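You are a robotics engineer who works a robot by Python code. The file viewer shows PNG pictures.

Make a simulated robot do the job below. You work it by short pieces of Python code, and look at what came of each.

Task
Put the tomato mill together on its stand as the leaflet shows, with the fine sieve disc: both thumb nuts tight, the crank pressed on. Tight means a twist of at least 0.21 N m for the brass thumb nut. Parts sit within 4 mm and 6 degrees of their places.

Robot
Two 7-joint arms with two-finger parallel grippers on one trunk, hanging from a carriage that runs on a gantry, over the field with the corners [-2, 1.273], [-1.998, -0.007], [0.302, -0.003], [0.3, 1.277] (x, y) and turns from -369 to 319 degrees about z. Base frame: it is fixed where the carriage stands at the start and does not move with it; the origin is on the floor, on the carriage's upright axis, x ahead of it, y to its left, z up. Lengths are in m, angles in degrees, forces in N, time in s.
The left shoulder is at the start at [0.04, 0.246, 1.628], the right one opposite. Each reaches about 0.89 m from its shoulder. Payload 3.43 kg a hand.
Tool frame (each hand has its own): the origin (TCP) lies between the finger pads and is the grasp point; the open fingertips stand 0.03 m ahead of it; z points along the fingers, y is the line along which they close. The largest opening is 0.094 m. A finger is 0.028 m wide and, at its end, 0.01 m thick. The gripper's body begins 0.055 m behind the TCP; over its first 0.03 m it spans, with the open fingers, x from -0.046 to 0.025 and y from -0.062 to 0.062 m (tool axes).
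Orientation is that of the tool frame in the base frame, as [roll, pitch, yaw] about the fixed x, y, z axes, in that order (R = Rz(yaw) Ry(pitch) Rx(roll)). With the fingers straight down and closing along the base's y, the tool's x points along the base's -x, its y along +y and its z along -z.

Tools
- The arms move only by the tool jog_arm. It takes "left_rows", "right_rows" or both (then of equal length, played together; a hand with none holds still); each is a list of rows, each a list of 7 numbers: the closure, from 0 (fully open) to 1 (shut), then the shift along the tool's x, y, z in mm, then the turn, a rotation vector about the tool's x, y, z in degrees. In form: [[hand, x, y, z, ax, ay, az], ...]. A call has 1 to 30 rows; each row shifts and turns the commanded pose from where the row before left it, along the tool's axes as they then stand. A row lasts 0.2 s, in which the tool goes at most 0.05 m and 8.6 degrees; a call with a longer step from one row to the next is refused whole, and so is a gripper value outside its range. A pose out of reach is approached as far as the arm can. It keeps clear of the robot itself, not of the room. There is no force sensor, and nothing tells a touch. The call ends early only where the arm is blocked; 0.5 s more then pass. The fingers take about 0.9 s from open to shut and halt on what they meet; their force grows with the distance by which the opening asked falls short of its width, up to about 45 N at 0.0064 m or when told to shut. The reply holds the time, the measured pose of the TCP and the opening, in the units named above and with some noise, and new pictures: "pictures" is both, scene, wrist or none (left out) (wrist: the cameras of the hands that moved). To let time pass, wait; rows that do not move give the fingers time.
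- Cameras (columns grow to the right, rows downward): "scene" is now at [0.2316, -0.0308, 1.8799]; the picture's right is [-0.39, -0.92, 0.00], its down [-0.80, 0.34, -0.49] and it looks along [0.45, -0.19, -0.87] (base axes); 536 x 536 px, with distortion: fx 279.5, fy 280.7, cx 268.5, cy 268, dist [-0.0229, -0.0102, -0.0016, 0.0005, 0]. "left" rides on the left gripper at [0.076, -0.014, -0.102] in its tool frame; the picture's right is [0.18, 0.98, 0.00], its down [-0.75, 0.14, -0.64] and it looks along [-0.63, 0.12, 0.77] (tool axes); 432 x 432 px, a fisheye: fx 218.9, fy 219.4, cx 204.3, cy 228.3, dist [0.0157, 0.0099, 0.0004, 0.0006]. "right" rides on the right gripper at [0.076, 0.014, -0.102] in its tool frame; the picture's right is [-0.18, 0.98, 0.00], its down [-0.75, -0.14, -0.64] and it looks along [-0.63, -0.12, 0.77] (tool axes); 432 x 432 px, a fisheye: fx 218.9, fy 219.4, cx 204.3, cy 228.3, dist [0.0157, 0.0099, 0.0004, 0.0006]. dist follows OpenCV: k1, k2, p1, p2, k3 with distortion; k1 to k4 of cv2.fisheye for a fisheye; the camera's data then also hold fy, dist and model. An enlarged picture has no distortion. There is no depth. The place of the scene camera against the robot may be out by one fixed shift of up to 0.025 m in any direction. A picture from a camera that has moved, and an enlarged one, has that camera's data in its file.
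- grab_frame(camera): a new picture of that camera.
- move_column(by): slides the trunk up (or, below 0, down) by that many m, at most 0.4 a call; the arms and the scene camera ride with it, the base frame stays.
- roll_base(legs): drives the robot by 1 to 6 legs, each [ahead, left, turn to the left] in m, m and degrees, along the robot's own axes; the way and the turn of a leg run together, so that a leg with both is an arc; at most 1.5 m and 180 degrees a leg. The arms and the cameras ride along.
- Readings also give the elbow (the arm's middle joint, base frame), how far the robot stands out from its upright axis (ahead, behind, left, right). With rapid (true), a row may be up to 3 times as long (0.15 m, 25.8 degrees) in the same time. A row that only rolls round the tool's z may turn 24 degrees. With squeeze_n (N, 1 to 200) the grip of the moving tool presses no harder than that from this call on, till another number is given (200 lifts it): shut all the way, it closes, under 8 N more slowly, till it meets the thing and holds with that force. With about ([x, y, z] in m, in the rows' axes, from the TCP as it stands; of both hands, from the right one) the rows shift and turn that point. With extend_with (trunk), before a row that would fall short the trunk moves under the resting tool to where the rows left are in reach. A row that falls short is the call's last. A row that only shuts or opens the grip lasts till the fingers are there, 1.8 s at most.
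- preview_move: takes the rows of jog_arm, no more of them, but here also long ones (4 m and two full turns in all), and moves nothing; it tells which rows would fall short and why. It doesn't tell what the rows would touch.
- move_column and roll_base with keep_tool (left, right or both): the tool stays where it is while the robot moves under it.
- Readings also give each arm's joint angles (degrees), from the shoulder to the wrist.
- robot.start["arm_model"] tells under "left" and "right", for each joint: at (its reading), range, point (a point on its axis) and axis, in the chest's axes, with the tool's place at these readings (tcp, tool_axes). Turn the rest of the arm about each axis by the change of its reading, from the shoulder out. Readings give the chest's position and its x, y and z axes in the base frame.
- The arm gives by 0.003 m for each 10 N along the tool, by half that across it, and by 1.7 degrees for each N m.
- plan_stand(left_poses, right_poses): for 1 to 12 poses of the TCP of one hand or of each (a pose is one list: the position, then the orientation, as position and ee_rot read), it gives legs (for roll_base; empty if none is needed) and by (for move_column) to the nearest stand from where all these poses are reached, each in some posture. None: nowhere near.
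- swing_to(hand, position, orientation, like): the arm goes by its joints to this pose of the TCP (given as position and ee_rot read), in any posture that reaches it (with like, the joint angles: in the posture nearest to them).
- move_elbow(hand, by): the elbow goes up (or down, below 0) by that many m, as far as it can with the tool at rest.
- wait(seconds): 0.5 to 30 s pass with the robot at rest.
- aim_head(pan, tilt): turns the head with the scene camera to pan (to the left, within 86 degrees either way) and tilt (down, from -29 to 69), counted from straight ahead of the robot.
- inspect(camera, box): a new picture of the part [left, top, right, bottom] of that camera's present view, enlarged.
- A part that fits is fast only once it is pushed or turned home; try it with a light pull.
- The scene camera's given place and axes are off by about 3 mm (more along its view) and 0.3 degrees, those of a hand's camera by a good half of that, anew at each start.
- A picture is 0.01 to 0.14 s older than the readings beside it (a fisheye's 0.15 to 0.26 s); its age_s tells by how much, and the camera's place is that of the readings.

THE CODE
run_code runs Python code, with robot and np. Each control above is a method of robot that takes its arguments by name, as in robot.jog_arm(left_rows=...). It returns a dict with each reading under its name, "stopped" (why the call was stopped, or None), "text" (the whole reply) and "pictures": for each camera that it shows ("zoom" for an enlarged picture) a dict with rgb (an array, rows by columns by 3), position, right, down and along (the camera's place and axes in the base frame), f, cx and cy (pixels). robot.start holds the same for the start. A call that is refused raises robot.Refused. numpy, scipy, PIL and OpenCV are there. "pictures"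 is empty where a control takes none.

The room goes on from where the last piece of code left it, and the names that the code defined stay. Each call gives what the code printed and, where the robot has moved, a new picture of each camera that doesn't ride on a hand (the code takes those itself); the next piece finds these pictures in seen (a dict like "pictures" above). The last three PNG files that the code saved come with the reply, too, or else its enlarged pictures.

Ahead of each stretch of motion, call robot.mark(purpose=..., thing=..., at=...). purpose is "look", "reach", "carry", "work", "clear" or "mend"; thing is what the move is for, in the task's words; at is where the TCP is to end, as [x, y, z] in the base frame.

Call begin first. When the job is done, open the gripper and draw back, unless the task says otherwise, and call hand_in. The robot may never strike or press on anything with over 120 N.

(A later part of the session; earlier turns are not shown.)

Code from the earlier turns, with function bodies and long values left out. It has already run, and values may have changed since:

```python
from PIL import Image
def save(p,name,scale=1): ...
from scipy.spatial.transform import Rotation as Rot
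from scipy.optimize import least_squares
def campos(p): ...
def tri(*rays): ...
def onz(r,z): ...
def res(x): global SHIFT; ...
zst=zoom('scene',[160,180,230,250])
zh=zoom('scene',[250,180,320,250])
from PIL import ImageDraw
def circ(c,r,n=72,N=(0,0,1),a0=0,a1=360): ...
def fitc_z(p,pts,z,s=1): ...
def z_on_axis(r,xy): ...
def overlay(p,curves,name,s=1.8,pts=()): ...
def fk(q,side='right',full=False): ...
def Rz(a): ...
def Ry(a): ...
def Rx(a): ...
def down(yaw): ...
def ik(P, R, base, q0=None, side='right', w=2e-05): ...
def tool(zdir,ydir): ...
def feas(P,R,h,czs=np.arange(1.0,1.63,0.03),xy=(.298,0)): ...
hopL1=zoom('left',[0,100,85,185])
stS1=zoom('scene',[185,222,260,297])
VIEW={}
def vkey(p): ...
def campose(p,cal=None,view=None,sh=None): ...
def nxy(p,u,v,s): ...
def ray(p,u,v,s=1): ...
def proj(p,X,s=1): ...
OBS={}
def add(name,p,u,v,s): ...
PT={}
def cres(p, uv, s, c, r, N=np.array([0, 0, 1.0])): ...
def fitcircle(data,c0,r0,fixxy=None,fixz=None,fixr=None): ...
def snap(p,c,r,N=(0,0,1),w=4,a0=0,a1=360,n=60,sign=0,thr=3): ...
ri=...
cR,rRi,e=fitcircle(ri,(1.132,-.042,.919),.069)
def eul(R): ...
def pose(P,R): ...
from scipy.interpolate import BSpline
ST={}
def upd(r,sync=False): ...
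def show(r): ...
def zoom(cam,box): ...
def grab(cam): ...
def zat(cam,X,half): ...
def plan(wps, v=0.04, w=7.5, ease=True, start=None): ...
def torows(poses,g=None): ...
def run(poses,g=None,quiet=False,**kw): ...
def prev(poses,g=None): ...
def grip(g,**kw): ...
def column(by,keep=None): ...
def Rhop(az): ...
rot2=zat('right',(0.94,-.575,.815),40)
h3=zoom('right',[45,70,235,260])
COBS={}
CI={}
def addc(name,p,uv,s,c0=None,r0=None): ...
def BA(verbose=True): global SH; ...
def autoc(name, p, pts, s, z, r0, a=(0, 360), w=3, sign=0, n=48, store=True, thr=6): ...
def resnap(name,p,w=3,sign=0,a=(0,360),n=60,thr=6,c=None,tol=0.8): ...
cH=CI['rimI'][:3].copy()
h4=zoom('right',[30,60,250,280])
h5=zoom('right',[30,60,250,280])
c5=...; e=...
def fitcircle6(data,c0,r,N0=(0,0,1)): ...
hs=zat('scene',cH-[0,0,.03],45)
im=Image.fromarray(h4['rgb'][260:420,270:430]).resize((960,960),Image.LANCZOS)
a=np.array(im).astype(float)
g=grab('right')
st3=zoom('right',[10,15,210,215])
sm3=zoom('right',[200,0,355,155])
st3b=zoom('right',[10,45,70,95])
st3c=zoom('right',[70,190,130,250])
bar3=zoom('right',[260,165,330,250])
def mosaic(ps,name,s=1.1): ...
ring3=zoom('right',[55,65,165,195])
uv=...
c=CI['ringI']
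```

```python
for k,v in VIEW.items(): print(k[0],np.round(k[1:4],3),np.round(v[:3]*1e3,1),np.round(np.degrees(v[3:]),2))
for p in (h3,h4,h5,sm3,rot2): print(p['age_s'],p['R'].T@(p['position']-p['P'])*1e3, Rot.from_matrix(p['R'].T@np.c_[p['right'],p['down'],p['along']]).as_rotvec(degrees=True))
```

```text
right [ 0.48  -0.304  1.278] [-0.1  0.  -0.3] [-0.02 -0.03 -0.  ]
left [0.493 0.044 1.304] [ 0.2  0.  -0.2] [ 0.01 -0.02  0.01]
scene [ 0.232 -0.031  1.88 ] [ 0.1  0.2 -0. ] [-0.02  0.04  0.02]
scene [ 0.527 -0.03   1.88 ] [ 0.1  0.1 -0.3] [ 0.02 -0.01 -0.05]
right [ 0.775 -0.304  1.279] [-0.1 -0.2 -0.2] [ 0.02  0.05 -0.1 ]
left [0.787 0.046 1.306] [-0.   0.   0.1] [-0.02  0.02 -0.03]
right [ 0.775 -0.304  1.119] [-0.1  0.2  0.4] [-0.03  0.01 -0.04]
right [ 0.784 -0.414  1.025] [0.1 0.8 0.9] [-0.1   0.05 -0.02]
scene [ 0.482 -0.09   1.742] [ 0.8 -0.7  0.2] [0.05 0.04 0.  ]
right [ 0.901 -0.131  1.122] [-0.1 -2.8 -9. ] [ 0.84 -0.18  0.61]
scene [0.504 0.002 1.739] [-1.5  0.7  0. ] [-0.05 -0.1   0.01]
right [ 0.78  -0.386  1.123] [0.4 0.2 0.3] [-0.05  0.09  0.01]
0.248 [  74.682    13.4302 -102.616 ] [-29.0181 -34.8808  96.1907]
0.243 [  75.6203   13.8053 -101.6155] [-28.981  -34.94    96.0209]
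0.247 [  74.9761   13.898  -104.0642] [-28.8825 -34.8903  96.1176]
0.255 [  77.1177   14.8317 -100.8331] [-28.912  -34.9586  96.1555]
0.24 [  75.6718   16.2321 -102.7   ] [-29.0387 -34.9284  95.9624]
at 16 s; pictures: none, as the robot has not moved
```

```python
def settle(t=0.5,quiet=True):
    r=robot.wait(seconds=t);upd(r)
    if not quiet: show(r)
    return r
def drop(key):
    for n in OBS: OBS[n]=[o for o in OBS[n] if vkey(o[0])!=key]
    for n in COBS: COBS[n]=[o for o in COBS[n] if vkey(o[0])!=key]
    VIEW.pop(key,None)
drop(vkey(sm3));drop(vkey(h5));drop(vkey(hs))
BA(['studL'])
settle(quiet=False)
names=['nutA','nutB','sleeve','crankH','barR','barM','barL','studL','studR','boltR','boltL','crankK']
def tiles(cam,names,half=18,name='a.png',T=240,pts=None):
    g=grab(cam);out={};W=g['rgb'].shape[0];n=int(np.ceil(np.sqrt(len(names))));M=Image.new('RGB',(n*T,T*int(np.ceil(len(names)/n))));
    for i,k in enumerate(names):
        X=PT[k] if pts is None or k not in pts else pts[k]
        z=zat(cam,X,half);out[k]=z;s=T/W
        im=Image.fromarray(z['rgb']).resize((T,T),Image.LANCZOS);d=ImageDraw.Draw(im);u,v=proj(z,X,s)[0]
        d.ellipse([u-1,v-1,u+1,v+1],fill='lime');d.text((2,2),'%s %.0f,%.0f'%(k,u+(i%n)*T,v+(i//n)*T),fill='white');M.paste(im,((i%n)*T,(i//n)*T));z['off']=((i%n)*T,(i//n)*T,s)
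    M.save(name);return out
def addt(tl,d):
    for k,(u,v) in d.items():
        z=tl[k];ox,oy,s=z['off'];add(k,z,u-ox,v-oy,s)
tl=tiles('right',names,half=12)
ring3=zoom('right',[55,65,165,195]);c=CI['ringI'];overlay(ring3,[circ(c[:3],c[3]),circ(c[:3],.084)],'b.png',2.2)
p=ring3;print(p['R'].T@(p['position']-p['P'])*1e3)
hs=zat('scene',cH-[0,0,.03],45)
```

```text
studL [1.1319 0.0717 1.0164] sd [1.6 1.2 1.7] res [0.3 0.5]
right [ 1.35 -0.28 -0.89] [-0.047  0.257  0.1  ] sd [0.7 0.9 1.1] [0.08 0.1  0.08]
left [0.44 1.65 0.86] [-0.1   -0.034 -0.091] sd [1.1 1.2 1.2] [0.1  0.09 0.09]
scene [-0.52  1.32 -0.17] [-0.181 -0.31  -0.089] sd [2.3 2.4 2.6] [0.11 0.11 0.09]
SH [-0.0126  0.0074 -0.0119] cost 38.3 85 195 view corr rms mm [0.06 0.18 0.08]
t 16.8 P [ 0.9311 -0.0425  1.0346] rot [-155.6, 0.0, -73.7] open 0.0 err mm [-0.9 -1.3 -1.6] deg [0. 0. 0.] 
  q [ 11.4  10.4   8.6  94.2 -46.  -79.1 -41.4] chest [0.2952 0.002  1.4672] h 26.38 stopped None
[  76.0592   12.1106 -101.7949]
at 17 s; pictures: scene, a.png, b.png
```

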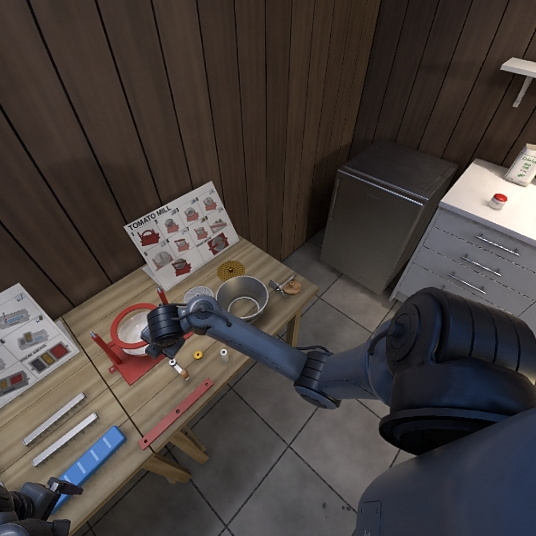

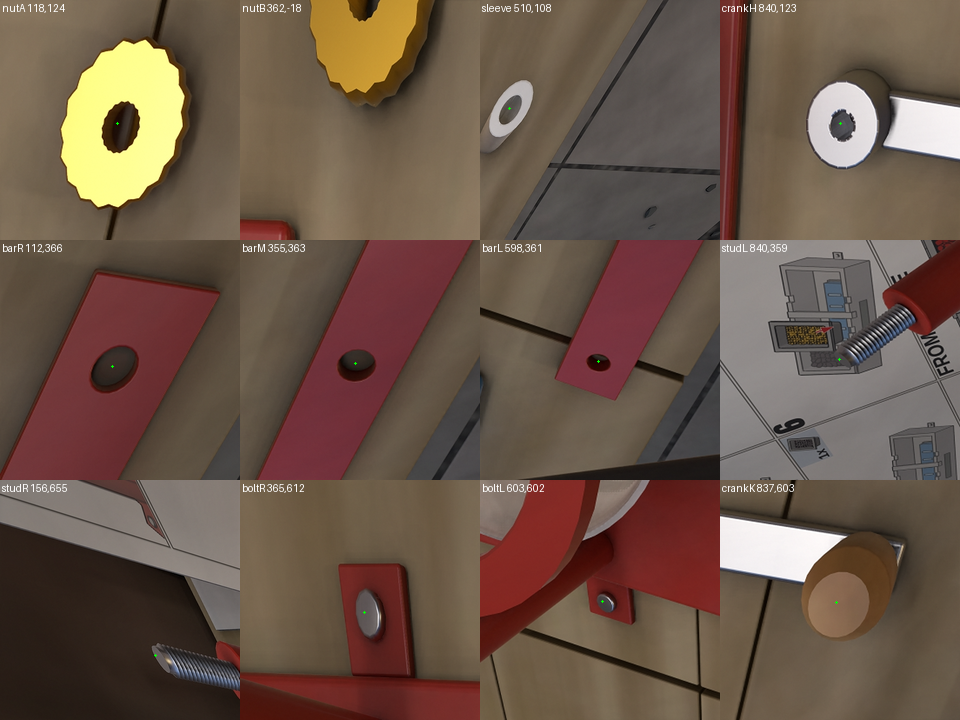

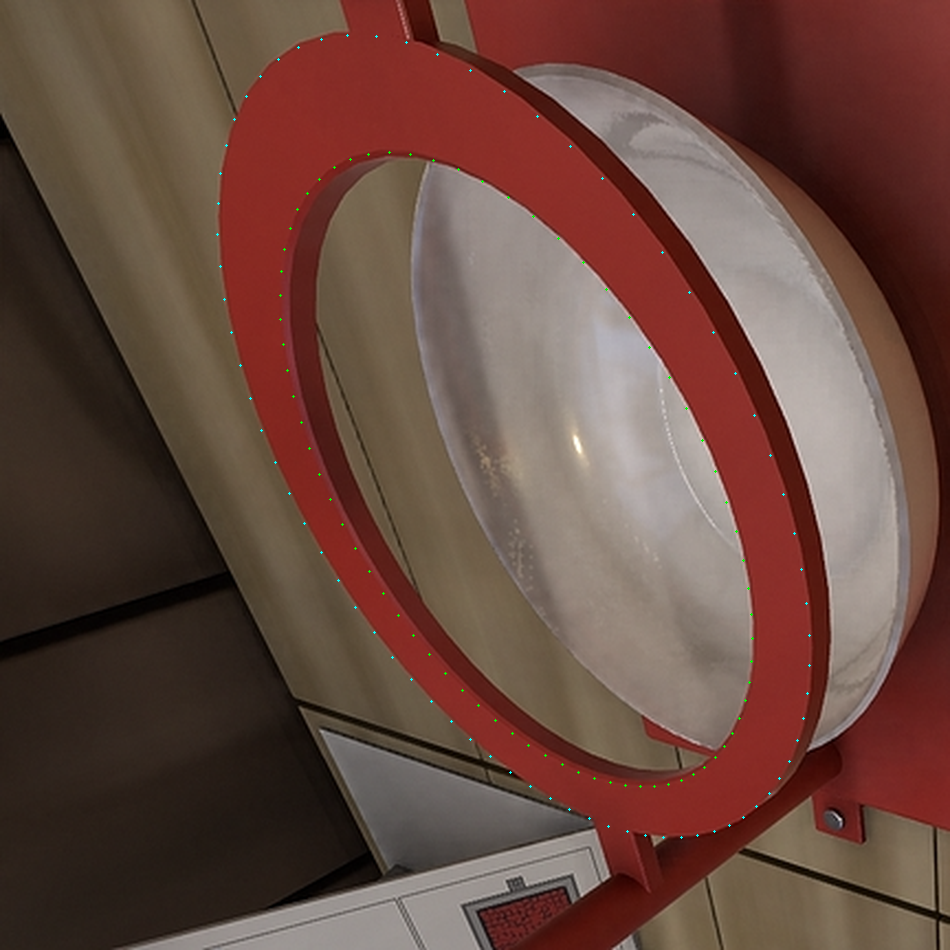

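```python
for p in (sm3,ring3): print(p['position'],p['along'],p['right'],p['P'])
addt(tl,{'nutA':(121,127),'sleeve':(511,109),'crankH':(843,125),'barR':(114,369),'barM':(356,365),'barL':(598,362),'studL':(843,361),'studR':(161,659),'boltR':(368,613),'boltL':(605,603),'crankK':(838,605)})
add('pin',hs,830,338,1.8);add('cboss',hs,335,94,1.8)
COBS.pop('ringI');CI.pop('ringI')
addc('ringO',ring3,[(219,210),(262,72),(310,40),(228,330),(275,460),(345,585),(440,710),(540,790),(690,837),(780,780),(809,640),(790,490),(735,365),(665,250),(575,148),(470,70)],2.2,(1.132,-.04,.921),.084)
addc('ringO',zst,[(186,380),(230,250),(330,172),(470,144),(600,175),(680,240)],1.8)
addc('ringO',stS1,[(78,480),(120,355),(230,258),(380,220),(500,245),(575,300)],1.8)
BA()
c=CI['ringO'];overlay(ring3,[circ(c[:3],c[3]),circ(c[:3],.0675)],'a.png',2.2);overlay(hs,[circ((.9761,-.3655,.895),.0919)],'b.png',1.8)
```

```text
[ 0.9007 -0.1307  1.1219] [ 0.2319  0.7248 -0.6488] [-0.9109 -0.0723 -0.4064] [ 0.932  -0.0412  1.0362]
[ 0.9015 -0.1304  1.1223] [ 0.2307  0.7236 -0.6505] [-0.9113 -0.0739 -0.4052] [ 0.9311 -0.0425  1.0346]
barM [0.8586 0.0264 0.8078] sd [0.7 0.7 1.5] res [0.6 0.5 0.8 0.4 0.4]
barL [0.8596 0.1382 0.8078] sd [0.7 0.9 1.6] res [0.3 0.4 0.1 0.3]
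barR [ 0.8576 -0.0854  0.8078] sd [0.5 0.6 1.4] res [0.2 0.2 0.2 0.3 0.3 0.1 0.1]
crankH [ 0.9972 -0.053   0.8177] sd [0.7 0.6 1.5] res [0.4 0.3 0.4 0.4 0.3 0.2 0.2 0.3]
crankK [ 0.9273 -0.0551  0.8459] sd [0.6 0.6 1.4] res [0.4 0.5 0.4 0.2 0.4 0.  0.5]
sleeve [ 0.8786 -0.1851  0.8581] sd [0.6 0.5 1.3] res [0.5 0.3 0.3 0.2 0.7 0.7 0.1]
nutA [ 0.9561 -0.1289  0.8137] sd [0.7 0.6 1.5] res [0.6 0.3 0.1 0.1 0.4 0.3]
nutB [ 1.0194 -0.203   0.8139] sd [1.  0.6 1.7] res [0.6 0.2 0.7 0.8]
pin [ 0.9385 -0.5159  0.8161] sd [1.  0.9 1.7] res [1.  0.5 0.9 1.3 0.7 0.6 1.4]
socket [ 0.9119 -0.5806  0.8315] sd [1.  1.  1.7] res [0.5 0.4 0.7 0.9 0.1]
boss [ 1.1524 -0.2829  0.8233] sd [1.7 0.8 2.2] res [0.4 0.3 0.4]
boltL [1.1326 0.1022 0.8061] sd [1.2 1.  1.8] res [0.7 0.2 0.5 0.5 0.3]
boltR [ 1.1327 -0.1815  0.8074] sd [2.7 0.9 3.9] res [0.3 0.4 0.1]
studL [1.1307 0.0713 1.0166] sd [1.2 1.  1.4] res [0.2 0.2 0.3]
studR [ 1.1326 -0.1518  1.0161] sd [2.  0.8 2.3] res [0.1 0.1 0.4]
X1 [0.9544 0.1393 0.7994] sd [2.  1.2 2.6] res [0.5 0.4]
b1 [0.9308 0.3732 0.8324] sd [2.  1.8 2.9] res [0.5 0.2]
rtop [ 0.9302 -0.63    0.8244] sd [1.1 1.4 2. ] res [0.7 0.4 0.6 0.2]
rstep [ 0.9309 -0.6142  0.8244] sd [1.2 1.5 2.2] res [0.5 1.6 1.1]
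E1 [ 0.9573 -0.6574  0.7994] sd [1.3 1.7 2.4] res [0.5 0.8 1.2]
E2 [ 1.0881 -0.6564  0.8006] sd [2.1 2.  2.8] res [0.6 0.6 1.5]
cboss [ 1.1633 -0.4685  0.8243] sd [1.6 1.1 1.9] res [0.6 0.5 0.7 1. ]
rimI [ 0.9605 -0.3654  0.895   0.0918] sd [0.9 0.6 1.5 0.3] rms 0.08
ringO [ 1.1321 -0.0396  0.9218  0.0842] sd [1.1 0.7 1.6 0.3] rms 1.43
right [ 1.1  -0.4  -0.93] [-0.031  0.292  0.084] sd [0.7 0.8 1. ] [0.08 0.08 0.07]
left [0.46 1.44 0.71] [-0.089 -0.03  -0.11 ] sd [0.9 1.1 1.1] [0.1  0.09 0.08]
scene [-1.03  1.93 -0.41] [-0.224 -0.236 -0.096] sd [2.2 2.4 2.6] [0.11 0.1  0.08]
SH [-0.0106  0.0076 -0.013 ] cost 49.7 98 196 view corr rms mm [0.14 0.19 0.05]
at 17 s; pictures: a.png, b.png
```

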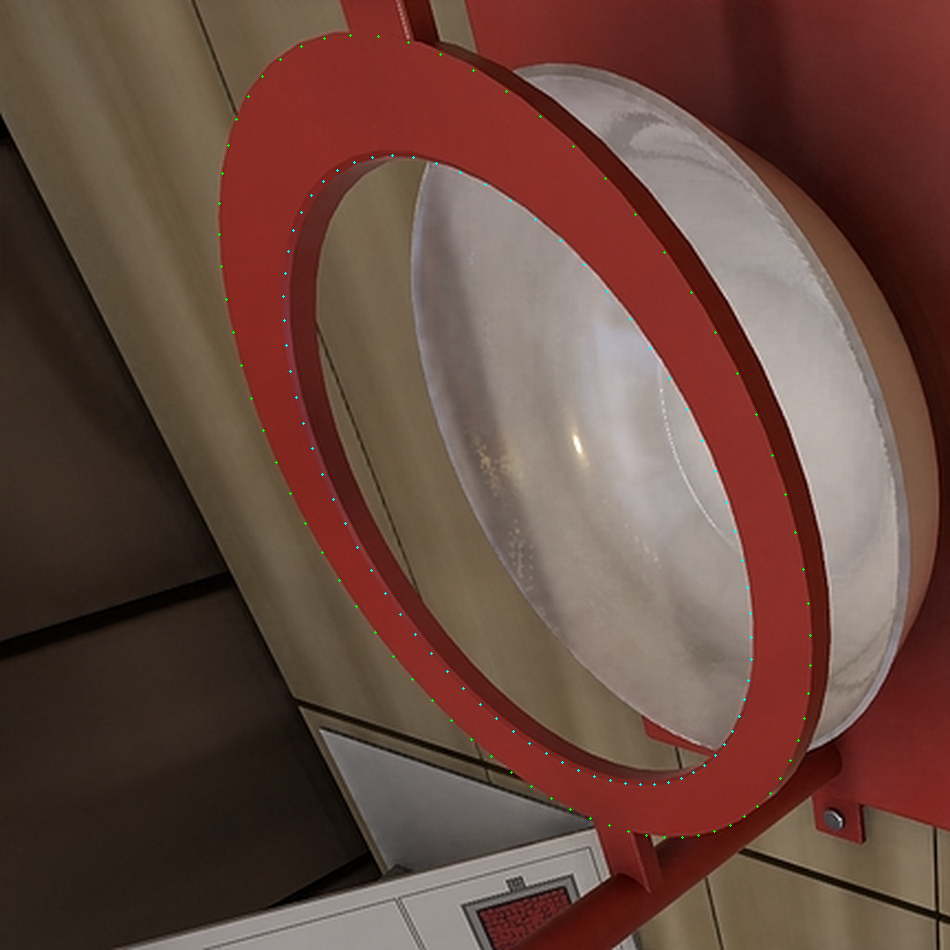

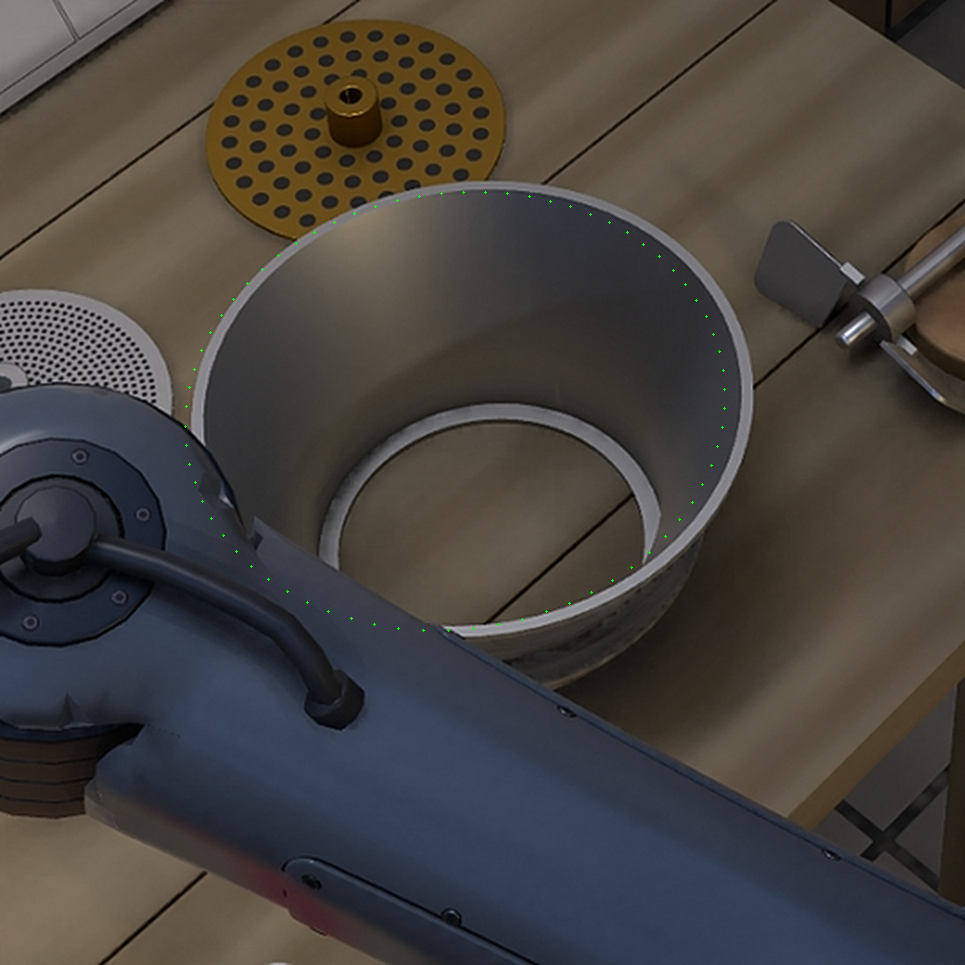

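```python
drop(vkey(hs));add('pin',hs,845,339,1.8);add('cboss',hs,350,95,1.8)
BA(['studL','studR','ringO','pin'])
cH,_=autoc('x',hs,[(204,410),(315,238),(495,192),(665,250),(741,390),(695,520),(575,605),(465,625)],1.8,.895,None,sign=1,store=False)
ST['CP']=(np.array([0.932,-0.0412,1.0362])+ST['P'])/2
az=-5;al=np.radians(24.5)
Rg=Rhop(az);Pg=cH+Rz(az)@np.array([-0.0941,0,0])+Rg[:,2]*0.016
robot.mark(purpose='mend',thing='hopper',at=list(Pg))
ps=plan([(Pg-Rg[:,2]*0.15+[0,0.03,0],Rg),(Pg-Rg[:,2]*0.065,Rg)]);prev(ps+plan([(Pg,Rg)],start=ps[-1]))
run(ps,np.linspace(1,0.65,len(ps)));settle()
h6=zoom('right',[45,70,235,260]);overlay(h6,[circ(cH,.0963),circ(cH,.0918)],'a.png',2.2,[Pg])
uv=snap(h6,cH,.0918,sign=1,w=5);print(fitcircle6([(h6,uv,1)],cH,.0918),cH)
```

```text
pin [ 0.9385 -0.5158  0.8164] sd [1.  0.9 1.7] res [1.  0.5 0.8 1.4 0.7 0.5 1.8]
studL [1.1303 0.071  1.0168] sd [1.2 1.  1.4] res [0.3 0.2 0.3]
studR [ 1.1323 -0.1518  1.0163] sd [2.1 0.8 2.3] res [0.1 0.1 0.4]
ringO [ 1.1318 -0.0397  0.9221  0.0841] sd [1.1 0.7 1.6 0.3] rms 1.42
right [ 1.09 -0.29 -0.98] [-0.032  0.3    0.07 ] sd [0.7 0.8 1. ] [0.08 0.08 0.07]
left [0.29 1.46 0.73] [-0.086 -0.032 -0.119] sd [0.9 1.1 1.1] [0.1  0.09 0.08]
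scene [-2.23  3.51 -1.02] [-0.248 -0.27  -0.112] sd [2.2 2.5 2.7] [0.11 0.1  0.08]
SH [-0.0089  0.0049 -0.0131] cost 55.9 98 196 view corr rms mm [0.11 0.2  0.08]
x [ 0.9773 -0.3673  0.895 ] 0.09168 36 rms px 0.16
14 rows: every row is in reach
t 20.0 P [ 0.8639 -0.3575  0.9399] rot [-155.4, 0.2, -95.1] open 0.0329 err mm [ 0.6 -0.2  0.3] deg [ 0.19 -0.12 -0.1 ] 
  q [-13.1  14.7  41.1  92.8 -43.8 -58.6 -49.3] chest [0.2952 0.002  1.4667] h 26.4 stopped None
   ["right joints allow a turn about the tool's z of: [360.0, -190.0]"]
(array([ 0.9766, -0.3676,  0.8957]), array([-0.0008, -0.0043,  1.    ]), 0.16079467299287734) [ 0.9773 -0.3673  0.895 ]
at 21 s; pictures: scene, a.png
```

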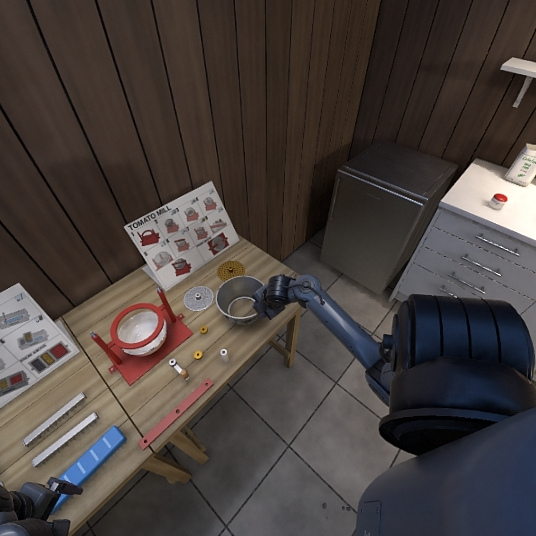

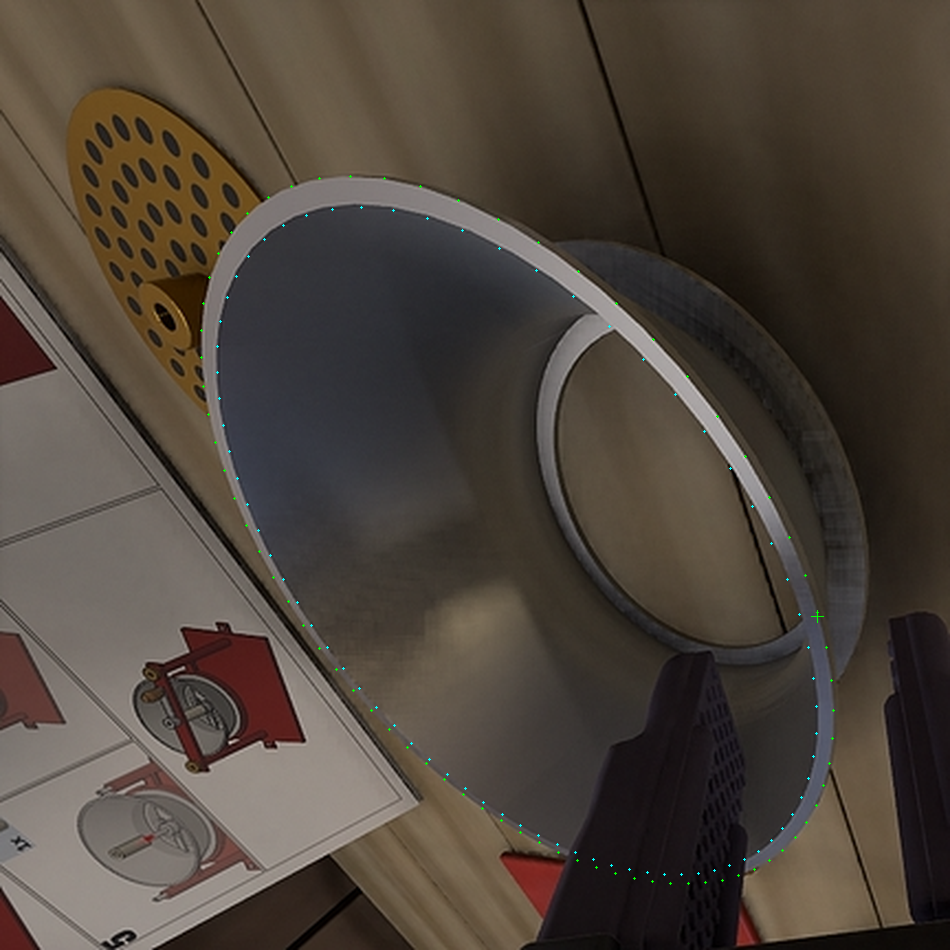

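```python
stS4=zat('scene',(1.132,-.04,.93),55);tlS4=tiles('scene',['nutA','nutB','sleeve','crankH','barR','barM','barL','studL','studR','boltR','boltL','boss'],half=22,name='b.png')
cH=np.array([.9768,-.3675,.8953]);Pg=cH+Rz(az)@np.array([-0.0941,0,0])+Rg[:,2]*0.016
ps=plan([(Pg,Rg)],v=0.02)
run(ps,np.linspace(0.65,0.8,len(ps)))
grip(1.0)
for i in range(2):
    settle(quiet=False)
h7=zoom('right',[30,60,250,280]);overlay(h7,[circ(cH,.0963),circ(cH,.0918)],'a.png',2.2)
uv=snap(h7,cH,.0918,sign=1,w=7);print(fitcircle6([(h7,uv,1)],cH,.0918),cH)
f7=zoom('right',[150,160,235,265]);a=np.array(Image.fromarray(f7['rgb']).resize((950,950),Image.LANCZOS)).astype(float);Image.fromarray(np.clip(255*(a/255)**.55,0,255).astype(np.uint8)).save('c.png')
```

```text
t 22.0 P [ 0.8901 -0.3607  0.8819] rot [-155.4, -0.2, -95.2] open 0.0185 err mm [ 0.4 -0.8  1.2] deg [-0.21 -0.08 -0.2 ] 
  q [-10.1  19.7  32.1  78.2 -30.8 -49.5 -55.2] chest [0.2952 0.002  1.4667] h 26.39 stopped None
   ["right joints allow a turn about the tool's z of: [360.0, -190.0]"]
t 22.8 P [ 0.8905 -0.3608  0.8823] rot [-155.4, 0.1, -95.1] open 0.0073 err mm [ 0.8 -0.9  1.6] deg [ 0.09 -0.11 -0.1 ] 
  q [-10.   19.7  32.2  78.1 -31.1 -49.6 -55.1] chest [0.2953 0.002  1.4667] h 26.4 stopped None
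   ["right joints allow a turn about the tool's z of: [360.0, -190.0]"]
t 23.3 P [ 0.8905 -0.3608  0.8823] rot [-155.4, 0.1, -95.2] open 0.0073 err mm [ 0.8 -0.9  1.6] deg [ 0.09 -0.11 -0.2 ] 
  q [ -9.9  19.6  32.3  78.1 -31.2 -49.6 -55.1] chest [0.2953 0.0019 1.4667] h 26.39 stopped None
t 23.8 P [ 0.8905 -0.3608  0.8823] rot [-155.4, 0.1, -95.2] open 0.0073 err mm [ 0.8 -0.9  1.6] deg [ 0.09 -0.11 -0.2 ] 
  q [-10.   19.6  32.2  78.2 -31.1 -49.6 -55.1] chest [0.2953 0.0019 1.4667] h 26.39 stopped None
(array([ 0.9776, -0.3671,  0.8956]), array([-0.0093, -0.0064,  0.9999]), 0.3421978220628663) [ 0.9768 -0.3675  0.8953]
at 24 s; pictures: scene, b.png, a.png, c.png
```

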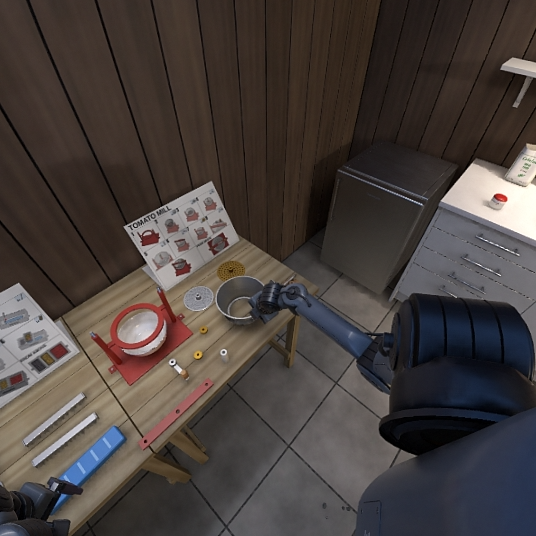

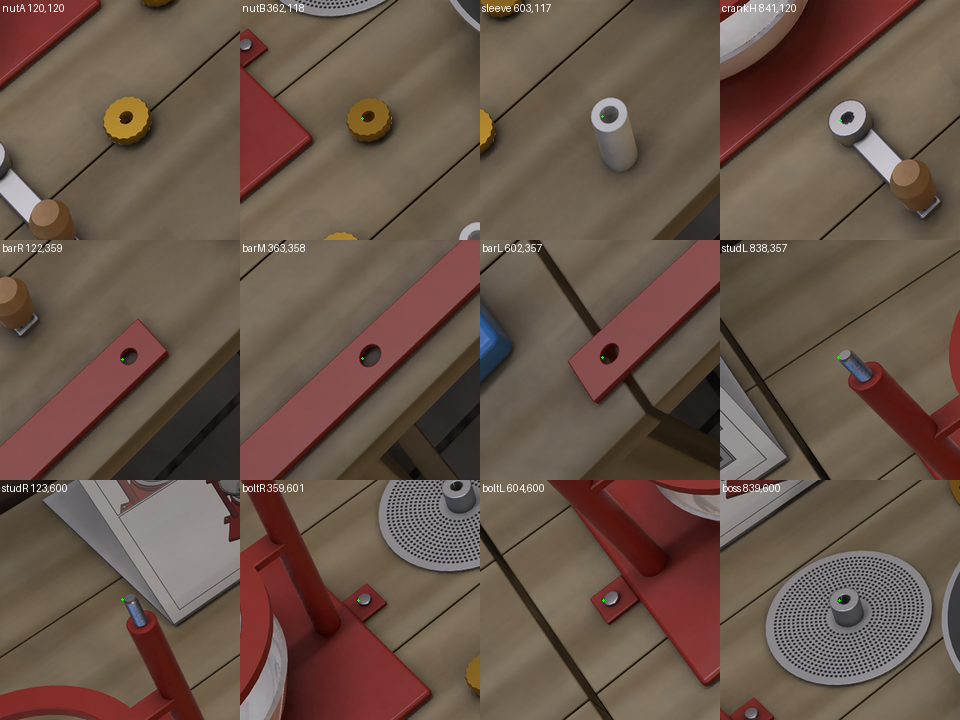

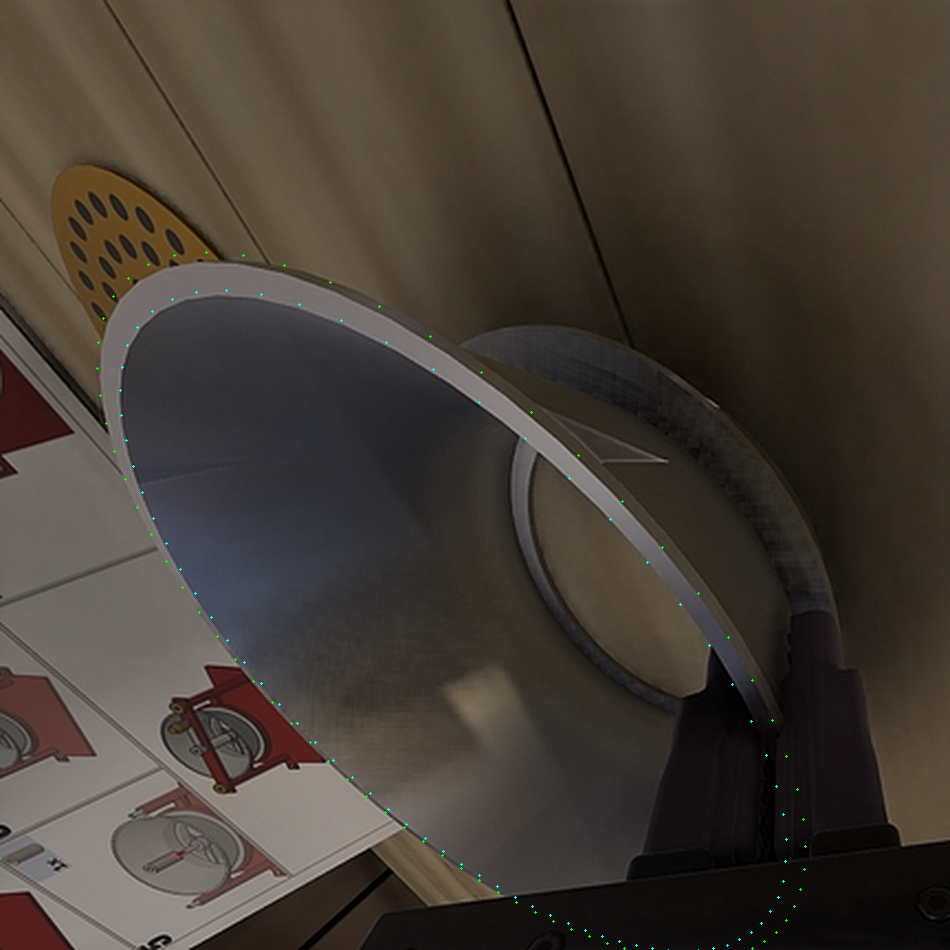

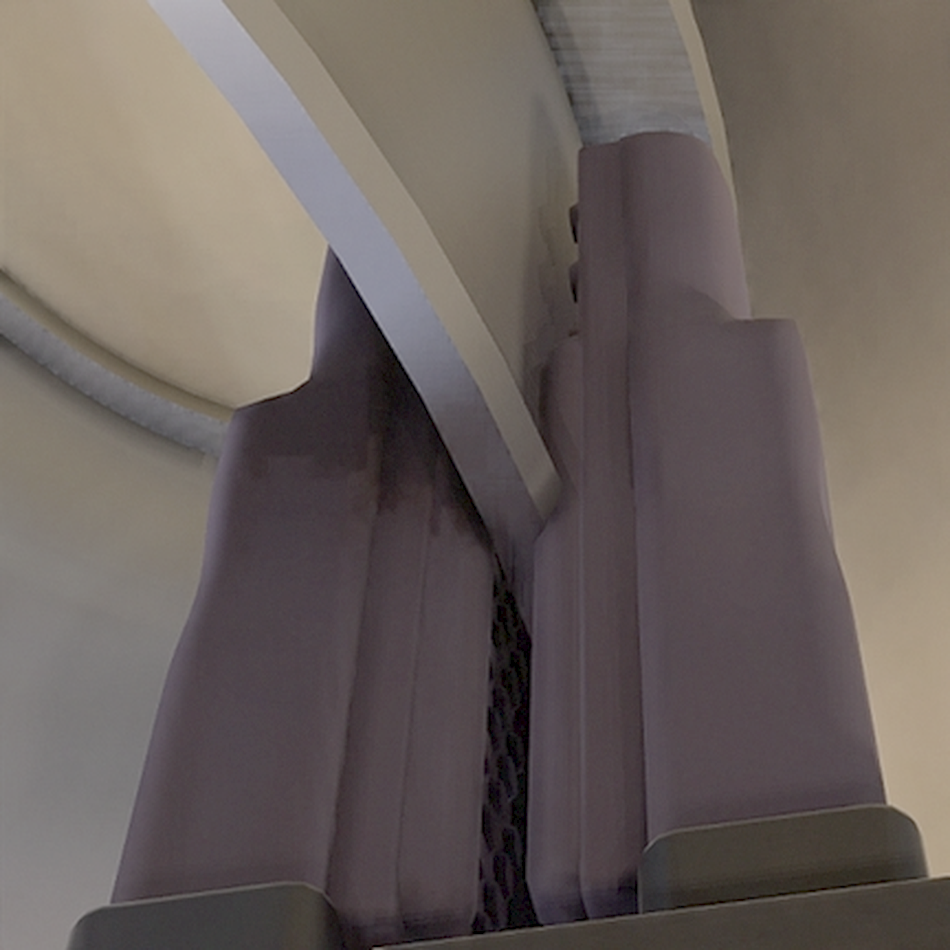

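```python
robot.mark(purpose='carry',thing='hopper',at=[1.045,-0.045,0.975])
P0=ST['CP'].copy()
run(plan([(P0+[0,0,.010],None)],v=0.004));settle(quiet=False)
h8=zoom('right',[30,60,250,280])
uv=snap(h8,cH+[0,0,.01],.0918,sign=1,w=9);c8,N8,e=fitcircle6([(h8,uv,1)],cH+[0,0,.01],.0918);print(c8,N8,e,len(uv))
overlay(h8,[circ(c8,.0918,N=N8)],'a.png',2.2)
f8=zoom('right',[150,160,235,265]);a=np.array(Image.fromarray(f8['rgb']).resize((950,950),Image.LANCZOS)).astype(float);Image.fromarray(np.clip(255*(a/255)**.55,0,255).astype(np.uint8)).save('c.png')
```

```text
t 25.9 P [ 0.8895 -0.361   0.8906] rot [-155.7, 0.0, -95.1] open 0.0073 err mm [-0.2 -1.1 -0.1] deg [ 0.02  0.2  -0.1 ] 
  q [ -9.9  18.8  34.   80.  -32.7 -51.6 -55.4] chest [0.2951 0.002  1.467 ] h 26.39 stopped None
   ["right joints allow a turn about the tool's z of: [360.0, -190.0]"]
t 26.4 P [ 0.8895 -0.3609  0.8906] rot [-155.7, 0.0, -95.1] open 0.0073 err mm [-0.2 -1.  -0.1] deg [ 0.02  0.2  -0.1 ] 
  q [ -9.9  18.8  34.   80.  -32.6 -51.6 -55.4] chest [0.295  0.0021 1.467 ] h 26.39 stopped None
[ 0.9793 -0.3664  0.9034] [-0.0075 -0.0038  1.    ] 0.41314965404965404 42
at 26 s; pictures: scene, a.png, c.png
```

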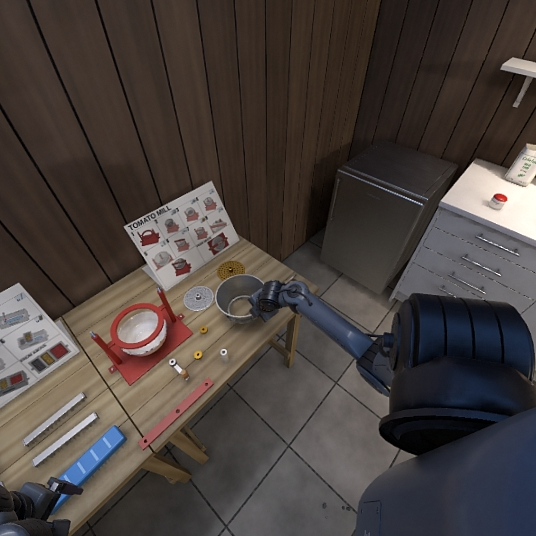

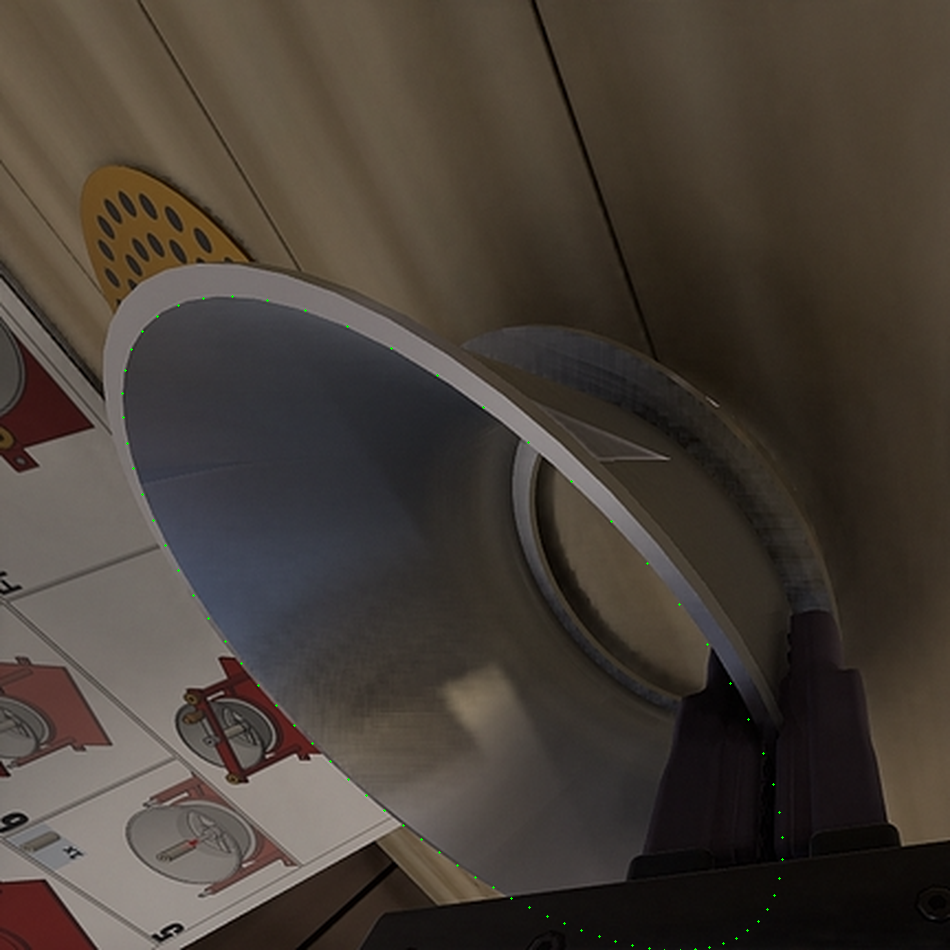

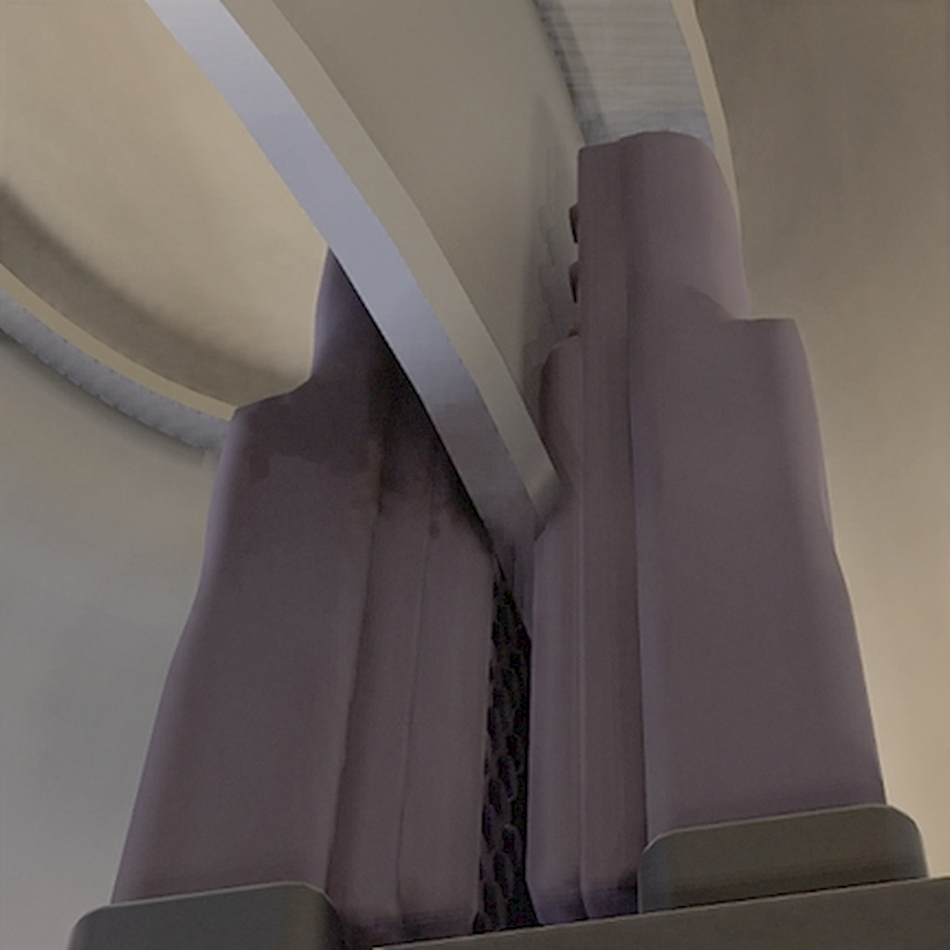

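```python
def plan(wps,v=0.04,w=7.5,ease=2,start=None):
    P0,R0=(ST['CP'],ST['CR']) if start is None else start
    Ps=np.array([P0]+[np.array(a[0],float) for a in wps]);Rs=[R0]
    for a in wps: Rs.append(a[1] if a[1] is not None else Rs[-1])
    n=len(Ps);k=min(2,n-1);kn=np.r_[[0]*k,np.linspace(0,1,n-k+1),[1]*k]
    u=np.linspace(0,1,600);P=BSpline(kn,Ps,k)(u)
    Q=Rot.from_matrix(np.array(Rs)).as_quat()
    for i in range(1,n):
        if Q[i]@Q[i-1]<0:Q[i]*=-1
    RR=Rot.from_quat(BSpline(kn,Q,k)(u))
    c=np.maximum(np.linalg.norm(np.diff(P,axis=0),axis=1)/v,np.degrees((RR[:-1].inv()*RR[1:]).magnitude())/w);C=np.r_[0,np.cumsum(c+1e-12)]
    m=1
    while True:
        i=np.arange(m);wt=np.minimum(1,np.minimum(i+1,m-i)/(ease+1))
        if wt.sum()>=C[-1]-1e-6 or (ease==0 and m>=C[-1]): break
        m+=1
    tt=np.cumsum(wt)/wt.sum()*C[-1];uu=np.interp(tt,C,u)
    return [(p,r) for p,r in zip(BSpline(kn,Ps,k)(uu),Rot.from_quat(BSpline(kn,Q,k)(uu)).as_matrix())]
P0=ST['CP'].copy()
run(plan([(P0+[0,0,.04],None),(P0+[0,0.02,.07],None)],v=0.015,ease=3));settle(quiet=False)
h9=zoom('right',[30,60,250,280])
print(np.abs(h9['rgb'][120:330,50:330].astype(int)-h8['rgb'][120:330,50:330]).mean())
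c0=c8+ST['CP']-P0
uv=snap(h9,c0,.0918,N=N8,sign=1,w=5);c9,N9,e=fitcircle6([(h9,uv,1)],c0,.0918);print(c9,N9,e,len(uv))
overlay(h9,[circ(c9,.0918,N=N9),circ(c9-N9*.065,.0795,N=N9),circ(c9-N9*.0916,.0561,N=N9)],'a.png',2.2)
```

```text
t 28.3 P [ 0.8904 -0.3403  0.9622] rot [-155.7, -0.1, -95.1] open 0.0073 err mm [ 0.7 -0.4  1.5] deg [-0.08  0.21 -0.1 ] 
  q [ -8.3  15.4  40.1  92.6 -45.6 -63.4 -47.6] chest [0.295  0.0021 1.467 ] h 26.4 stopped None
   ["right joints allow a turn about the tool's z of: [360.0, -190.0]"]
t 28.8 P [ 0.8906 -0.3406  0.962 ] rot [-155.7, 0.0, -95.1] open 0.0073 err mm [ 0.9 -0.7  1.3] deg [ 0.02  0.2  -0.1 ] 
  q [ -8.2  15.4  40.1  92.6 -45.6 -63.3 -47.6] chest [0.295  0.0021 1.467 ] h 26.4 stopped None
11.962619047619048
[ 0.9769 -0.3454  0.9765] [-0.0015 -0.0031  1.    ] 0.35462041589671583 30
at 29 s; pictures: scene, a.png
```

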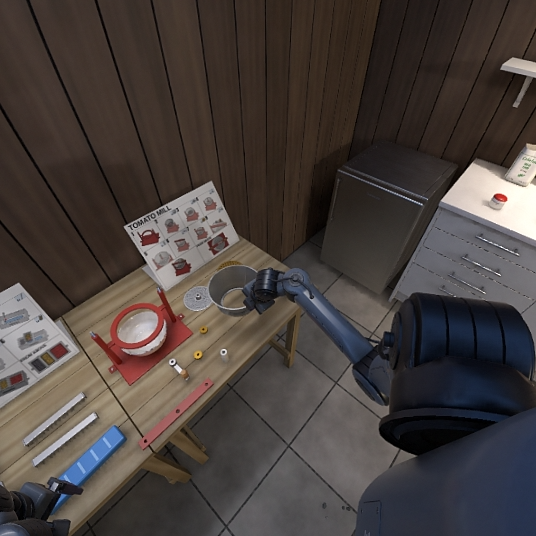

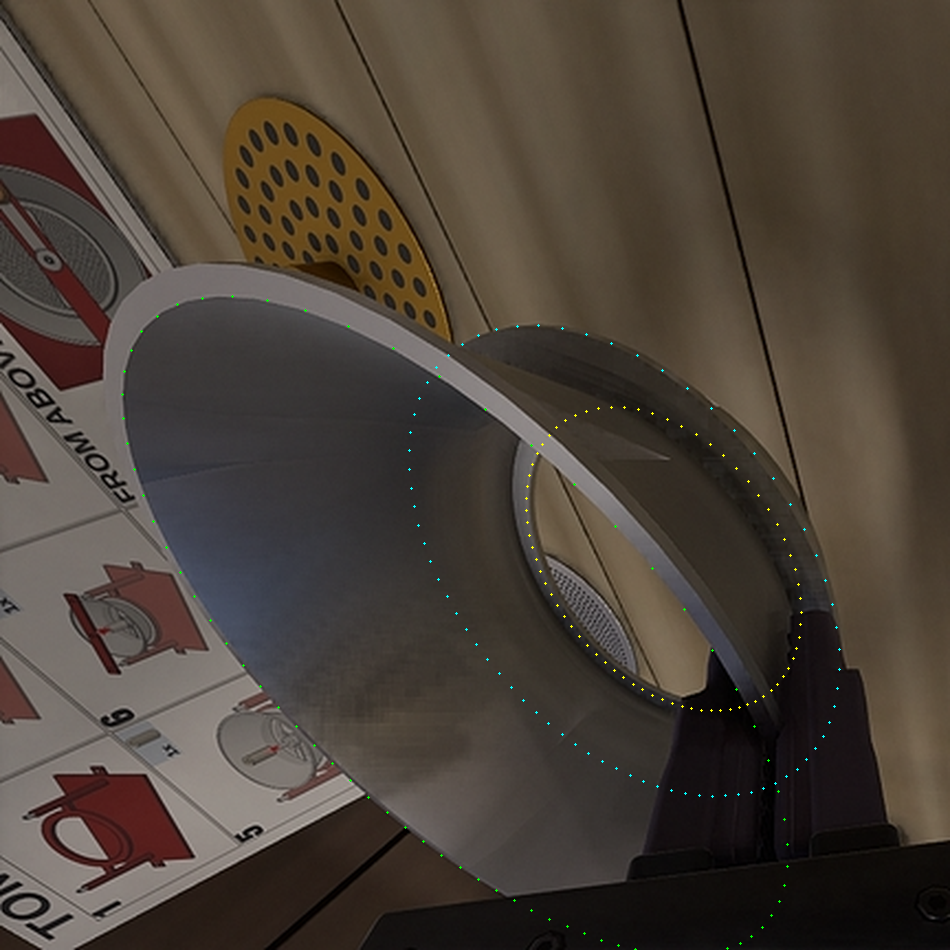

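```python
MS=[h3,h4,rot2,ring3,h6,h7,h8,h9]
def mount():
    global MT,MR
    a=np.array([p['R'].T@(p['position']-p['P']) for p in MS]);MT=a.mean(0)
    rs=Rot.from_matrix([p['R'].T@np.c_[p['right'],p['down'],p['along']] for p in MS]);MR=rs.mean().as_matrix()
    print('mount',MT*1e3,a.std(0)*1e3,np.degrees((rs.mean().inv()*rs).as_rotvec().std(0)),len(MS))
mount();print(MR.T)
def toolpic(p):
    q=dict(p);q['position']=MT.copy();q['right'],q['down'],q['along']=MR.T.copy();return q
tp=toolpic(h9);Rr=ST['R'];ct,Nt,e=fitcircle6([(tp,uv,1)],Rr.T@(c9-ST['P']),.0918,Rr.T@N9);print(ct,Nt,ST['CR']@Nt)
foot_t=ct-Nt*0.08
addt(tlS4,{'nutA':(126,118),'nutB':(368,116),'sleeve':(610,114),'crankH':(848,118),'barR':(129,356),'barM':(370,355),'barL':(609,353),'studL':(845,355),'studR':(129,598),'boltR':(365,599),'boltL':(611,597),'boss':(844,599)})
add('cboss',h6,164,316,2.2)
BA(['studL','studR','ringO','boltL','boltR'])
cS=(CI['ringO'][:3]).copy();print(cS,(PT['studL']+PT['studR'])/2,(PT['boltL']+PT['boltR'])/2)
```

```text
mount [  75.4625   14.1863 -102.1539] [0.4543 1.1777 0.5625] [0.0502 0.052  0.0727] 8
[[-0.1851  0.9827 -0.0005]
 [-0.7537 -0.1423 -0.6417]
 [-0.6306 -0.1184  0.767 ]]
[-0.0025 -0.0852  0.0229] [ 0.0035 -0.4111 -0.9116] [-0.0042 -0.0031  1.    ]
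boltL [1.1323 0.1019 0.8066] sd [1.2 1.  1.8] res [0.5 0.3 0.6 0.5 0.3 0.5]
boltR [ 1.1323 -0.1816  0.8079] sd [2.7 0.9 3.8] res [0.3 0.4 0.2 0.5]
studL [1.1307 0.0711 1.0168] sd [1.1 0.9 1.4] res [0.4 0.2 0.4 0.4]
studR [ 1.1326 -0.1519  1.0162] sd [2.  0.8 2.3] res [0.1 0.2 0.5 0.2]
ringO [ 1.132  -0.0398  0.9221  0.0842] sd [1.1 0.7 1.6 0.3] rms 1.41
right [ 0.92 -0.21 -0.9 ] [-0.033  0.315  0.076] sd [0.6 0.8 1. ] [0.08 0.08 0.07]
left [0.16 1.53 0.76] [-0.088 -0.026 -0.116] sd [0.9 1.1 1.1] [0.1  0.09 0.08]
scene [-2.56  4.84 -1.66] [-0.271 -0.239 -0.104] sd [2.  2.6 2.7] [0.1  0.1  0.08]
SH [-0.007   0.0046 -0.0122] cost 61.5 111 196 view corr rms mm [0.11 0.21 0.12]
[ 1.132  -0.0398  0.9221] [ 1.1317 -0.0404  1.0165] [ 1.1323 -0.0399  0.8072]
at 29 s; pictures: none, as the robot has not moved
```

```python
Rp=ST['CR'].copy()
def hopTCP(zrim,xy=cS[:2]): return np.r_[xy,zrim-0.08]-Rp@foot_t
Ph=hopTCP(0.922+0.095+0.015);print(Ph)
ps=plan([([.89,-.30,1.035],Rp),([.905,-.05,1.035],Rp),(Ph+[-.02,0,.01],Rp),(Ph,Rp)],v=0.028,ease=3);prev(ps+plan([(hopTCP(.99),Rp)],start=ps[-1]))
print(min(np.linalg.norm((p+R@ct)[:2]-PT['studR'][:2]) for p,R in ps),min((p+R@ct)[2]-.095 for p,R in ps if (p+R@ct)[1]>-.2))
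run(ps);settle(quiet=False)
cc=ST['P']+ST['R']@ct;NN=ST['R']@Nt
h10=zoom('right',[30,60,250,280]);overlay(h10,[circ(cc,.0918,N=NN),circ(cS,.0842),circ(cS,.0672)],'a.png',2.2)
s10=zat('scene',cS+[0,0,.04],55);overlay(s10,[circ(cc,.0918,N=NN),circ(cS,.0842),circ(cc-NN*.095,.064,N=NN)],'b.png',1.8)
```

```text
[ 1.0448 -0.0349  1.0175]
22 rows: every row is in reach
0.11187764797912146 0.9369988987798816
t 33.2 P [ 1.0463 -0.0363  1.0176] rot [-155.6, 0.1, -95.1] open 0.0073 err mm [ 1.5 -1.4  0.1] deg [ 0.11  0.09 -0.1 ] 
  q [ 31.5  19.5 -11.3  64.3 -26.9 -71.  -27.5] chest [0.2949 0.002  1.4676] h 26.4 stopped None
   ["right joints allow a turn about the tool's z of: [360.0, -250.0]"]
t 33.7 P [ 1.0463 -0.0362  1.0176] rot [-155.6, 0.1, -95.1] open 0.0073 err mm [ 1.5 -1.3  0.1] deg [ 0.11  0.09 -0.1 ] 
  q [ 31.5  19.5 -11.2  64.3 -26.9 -71.1 -27.5] chest [0.295  0.002  1.4676] h 26.4 stopped None
at 34 s; pictures: scene, a.png, b.png
```

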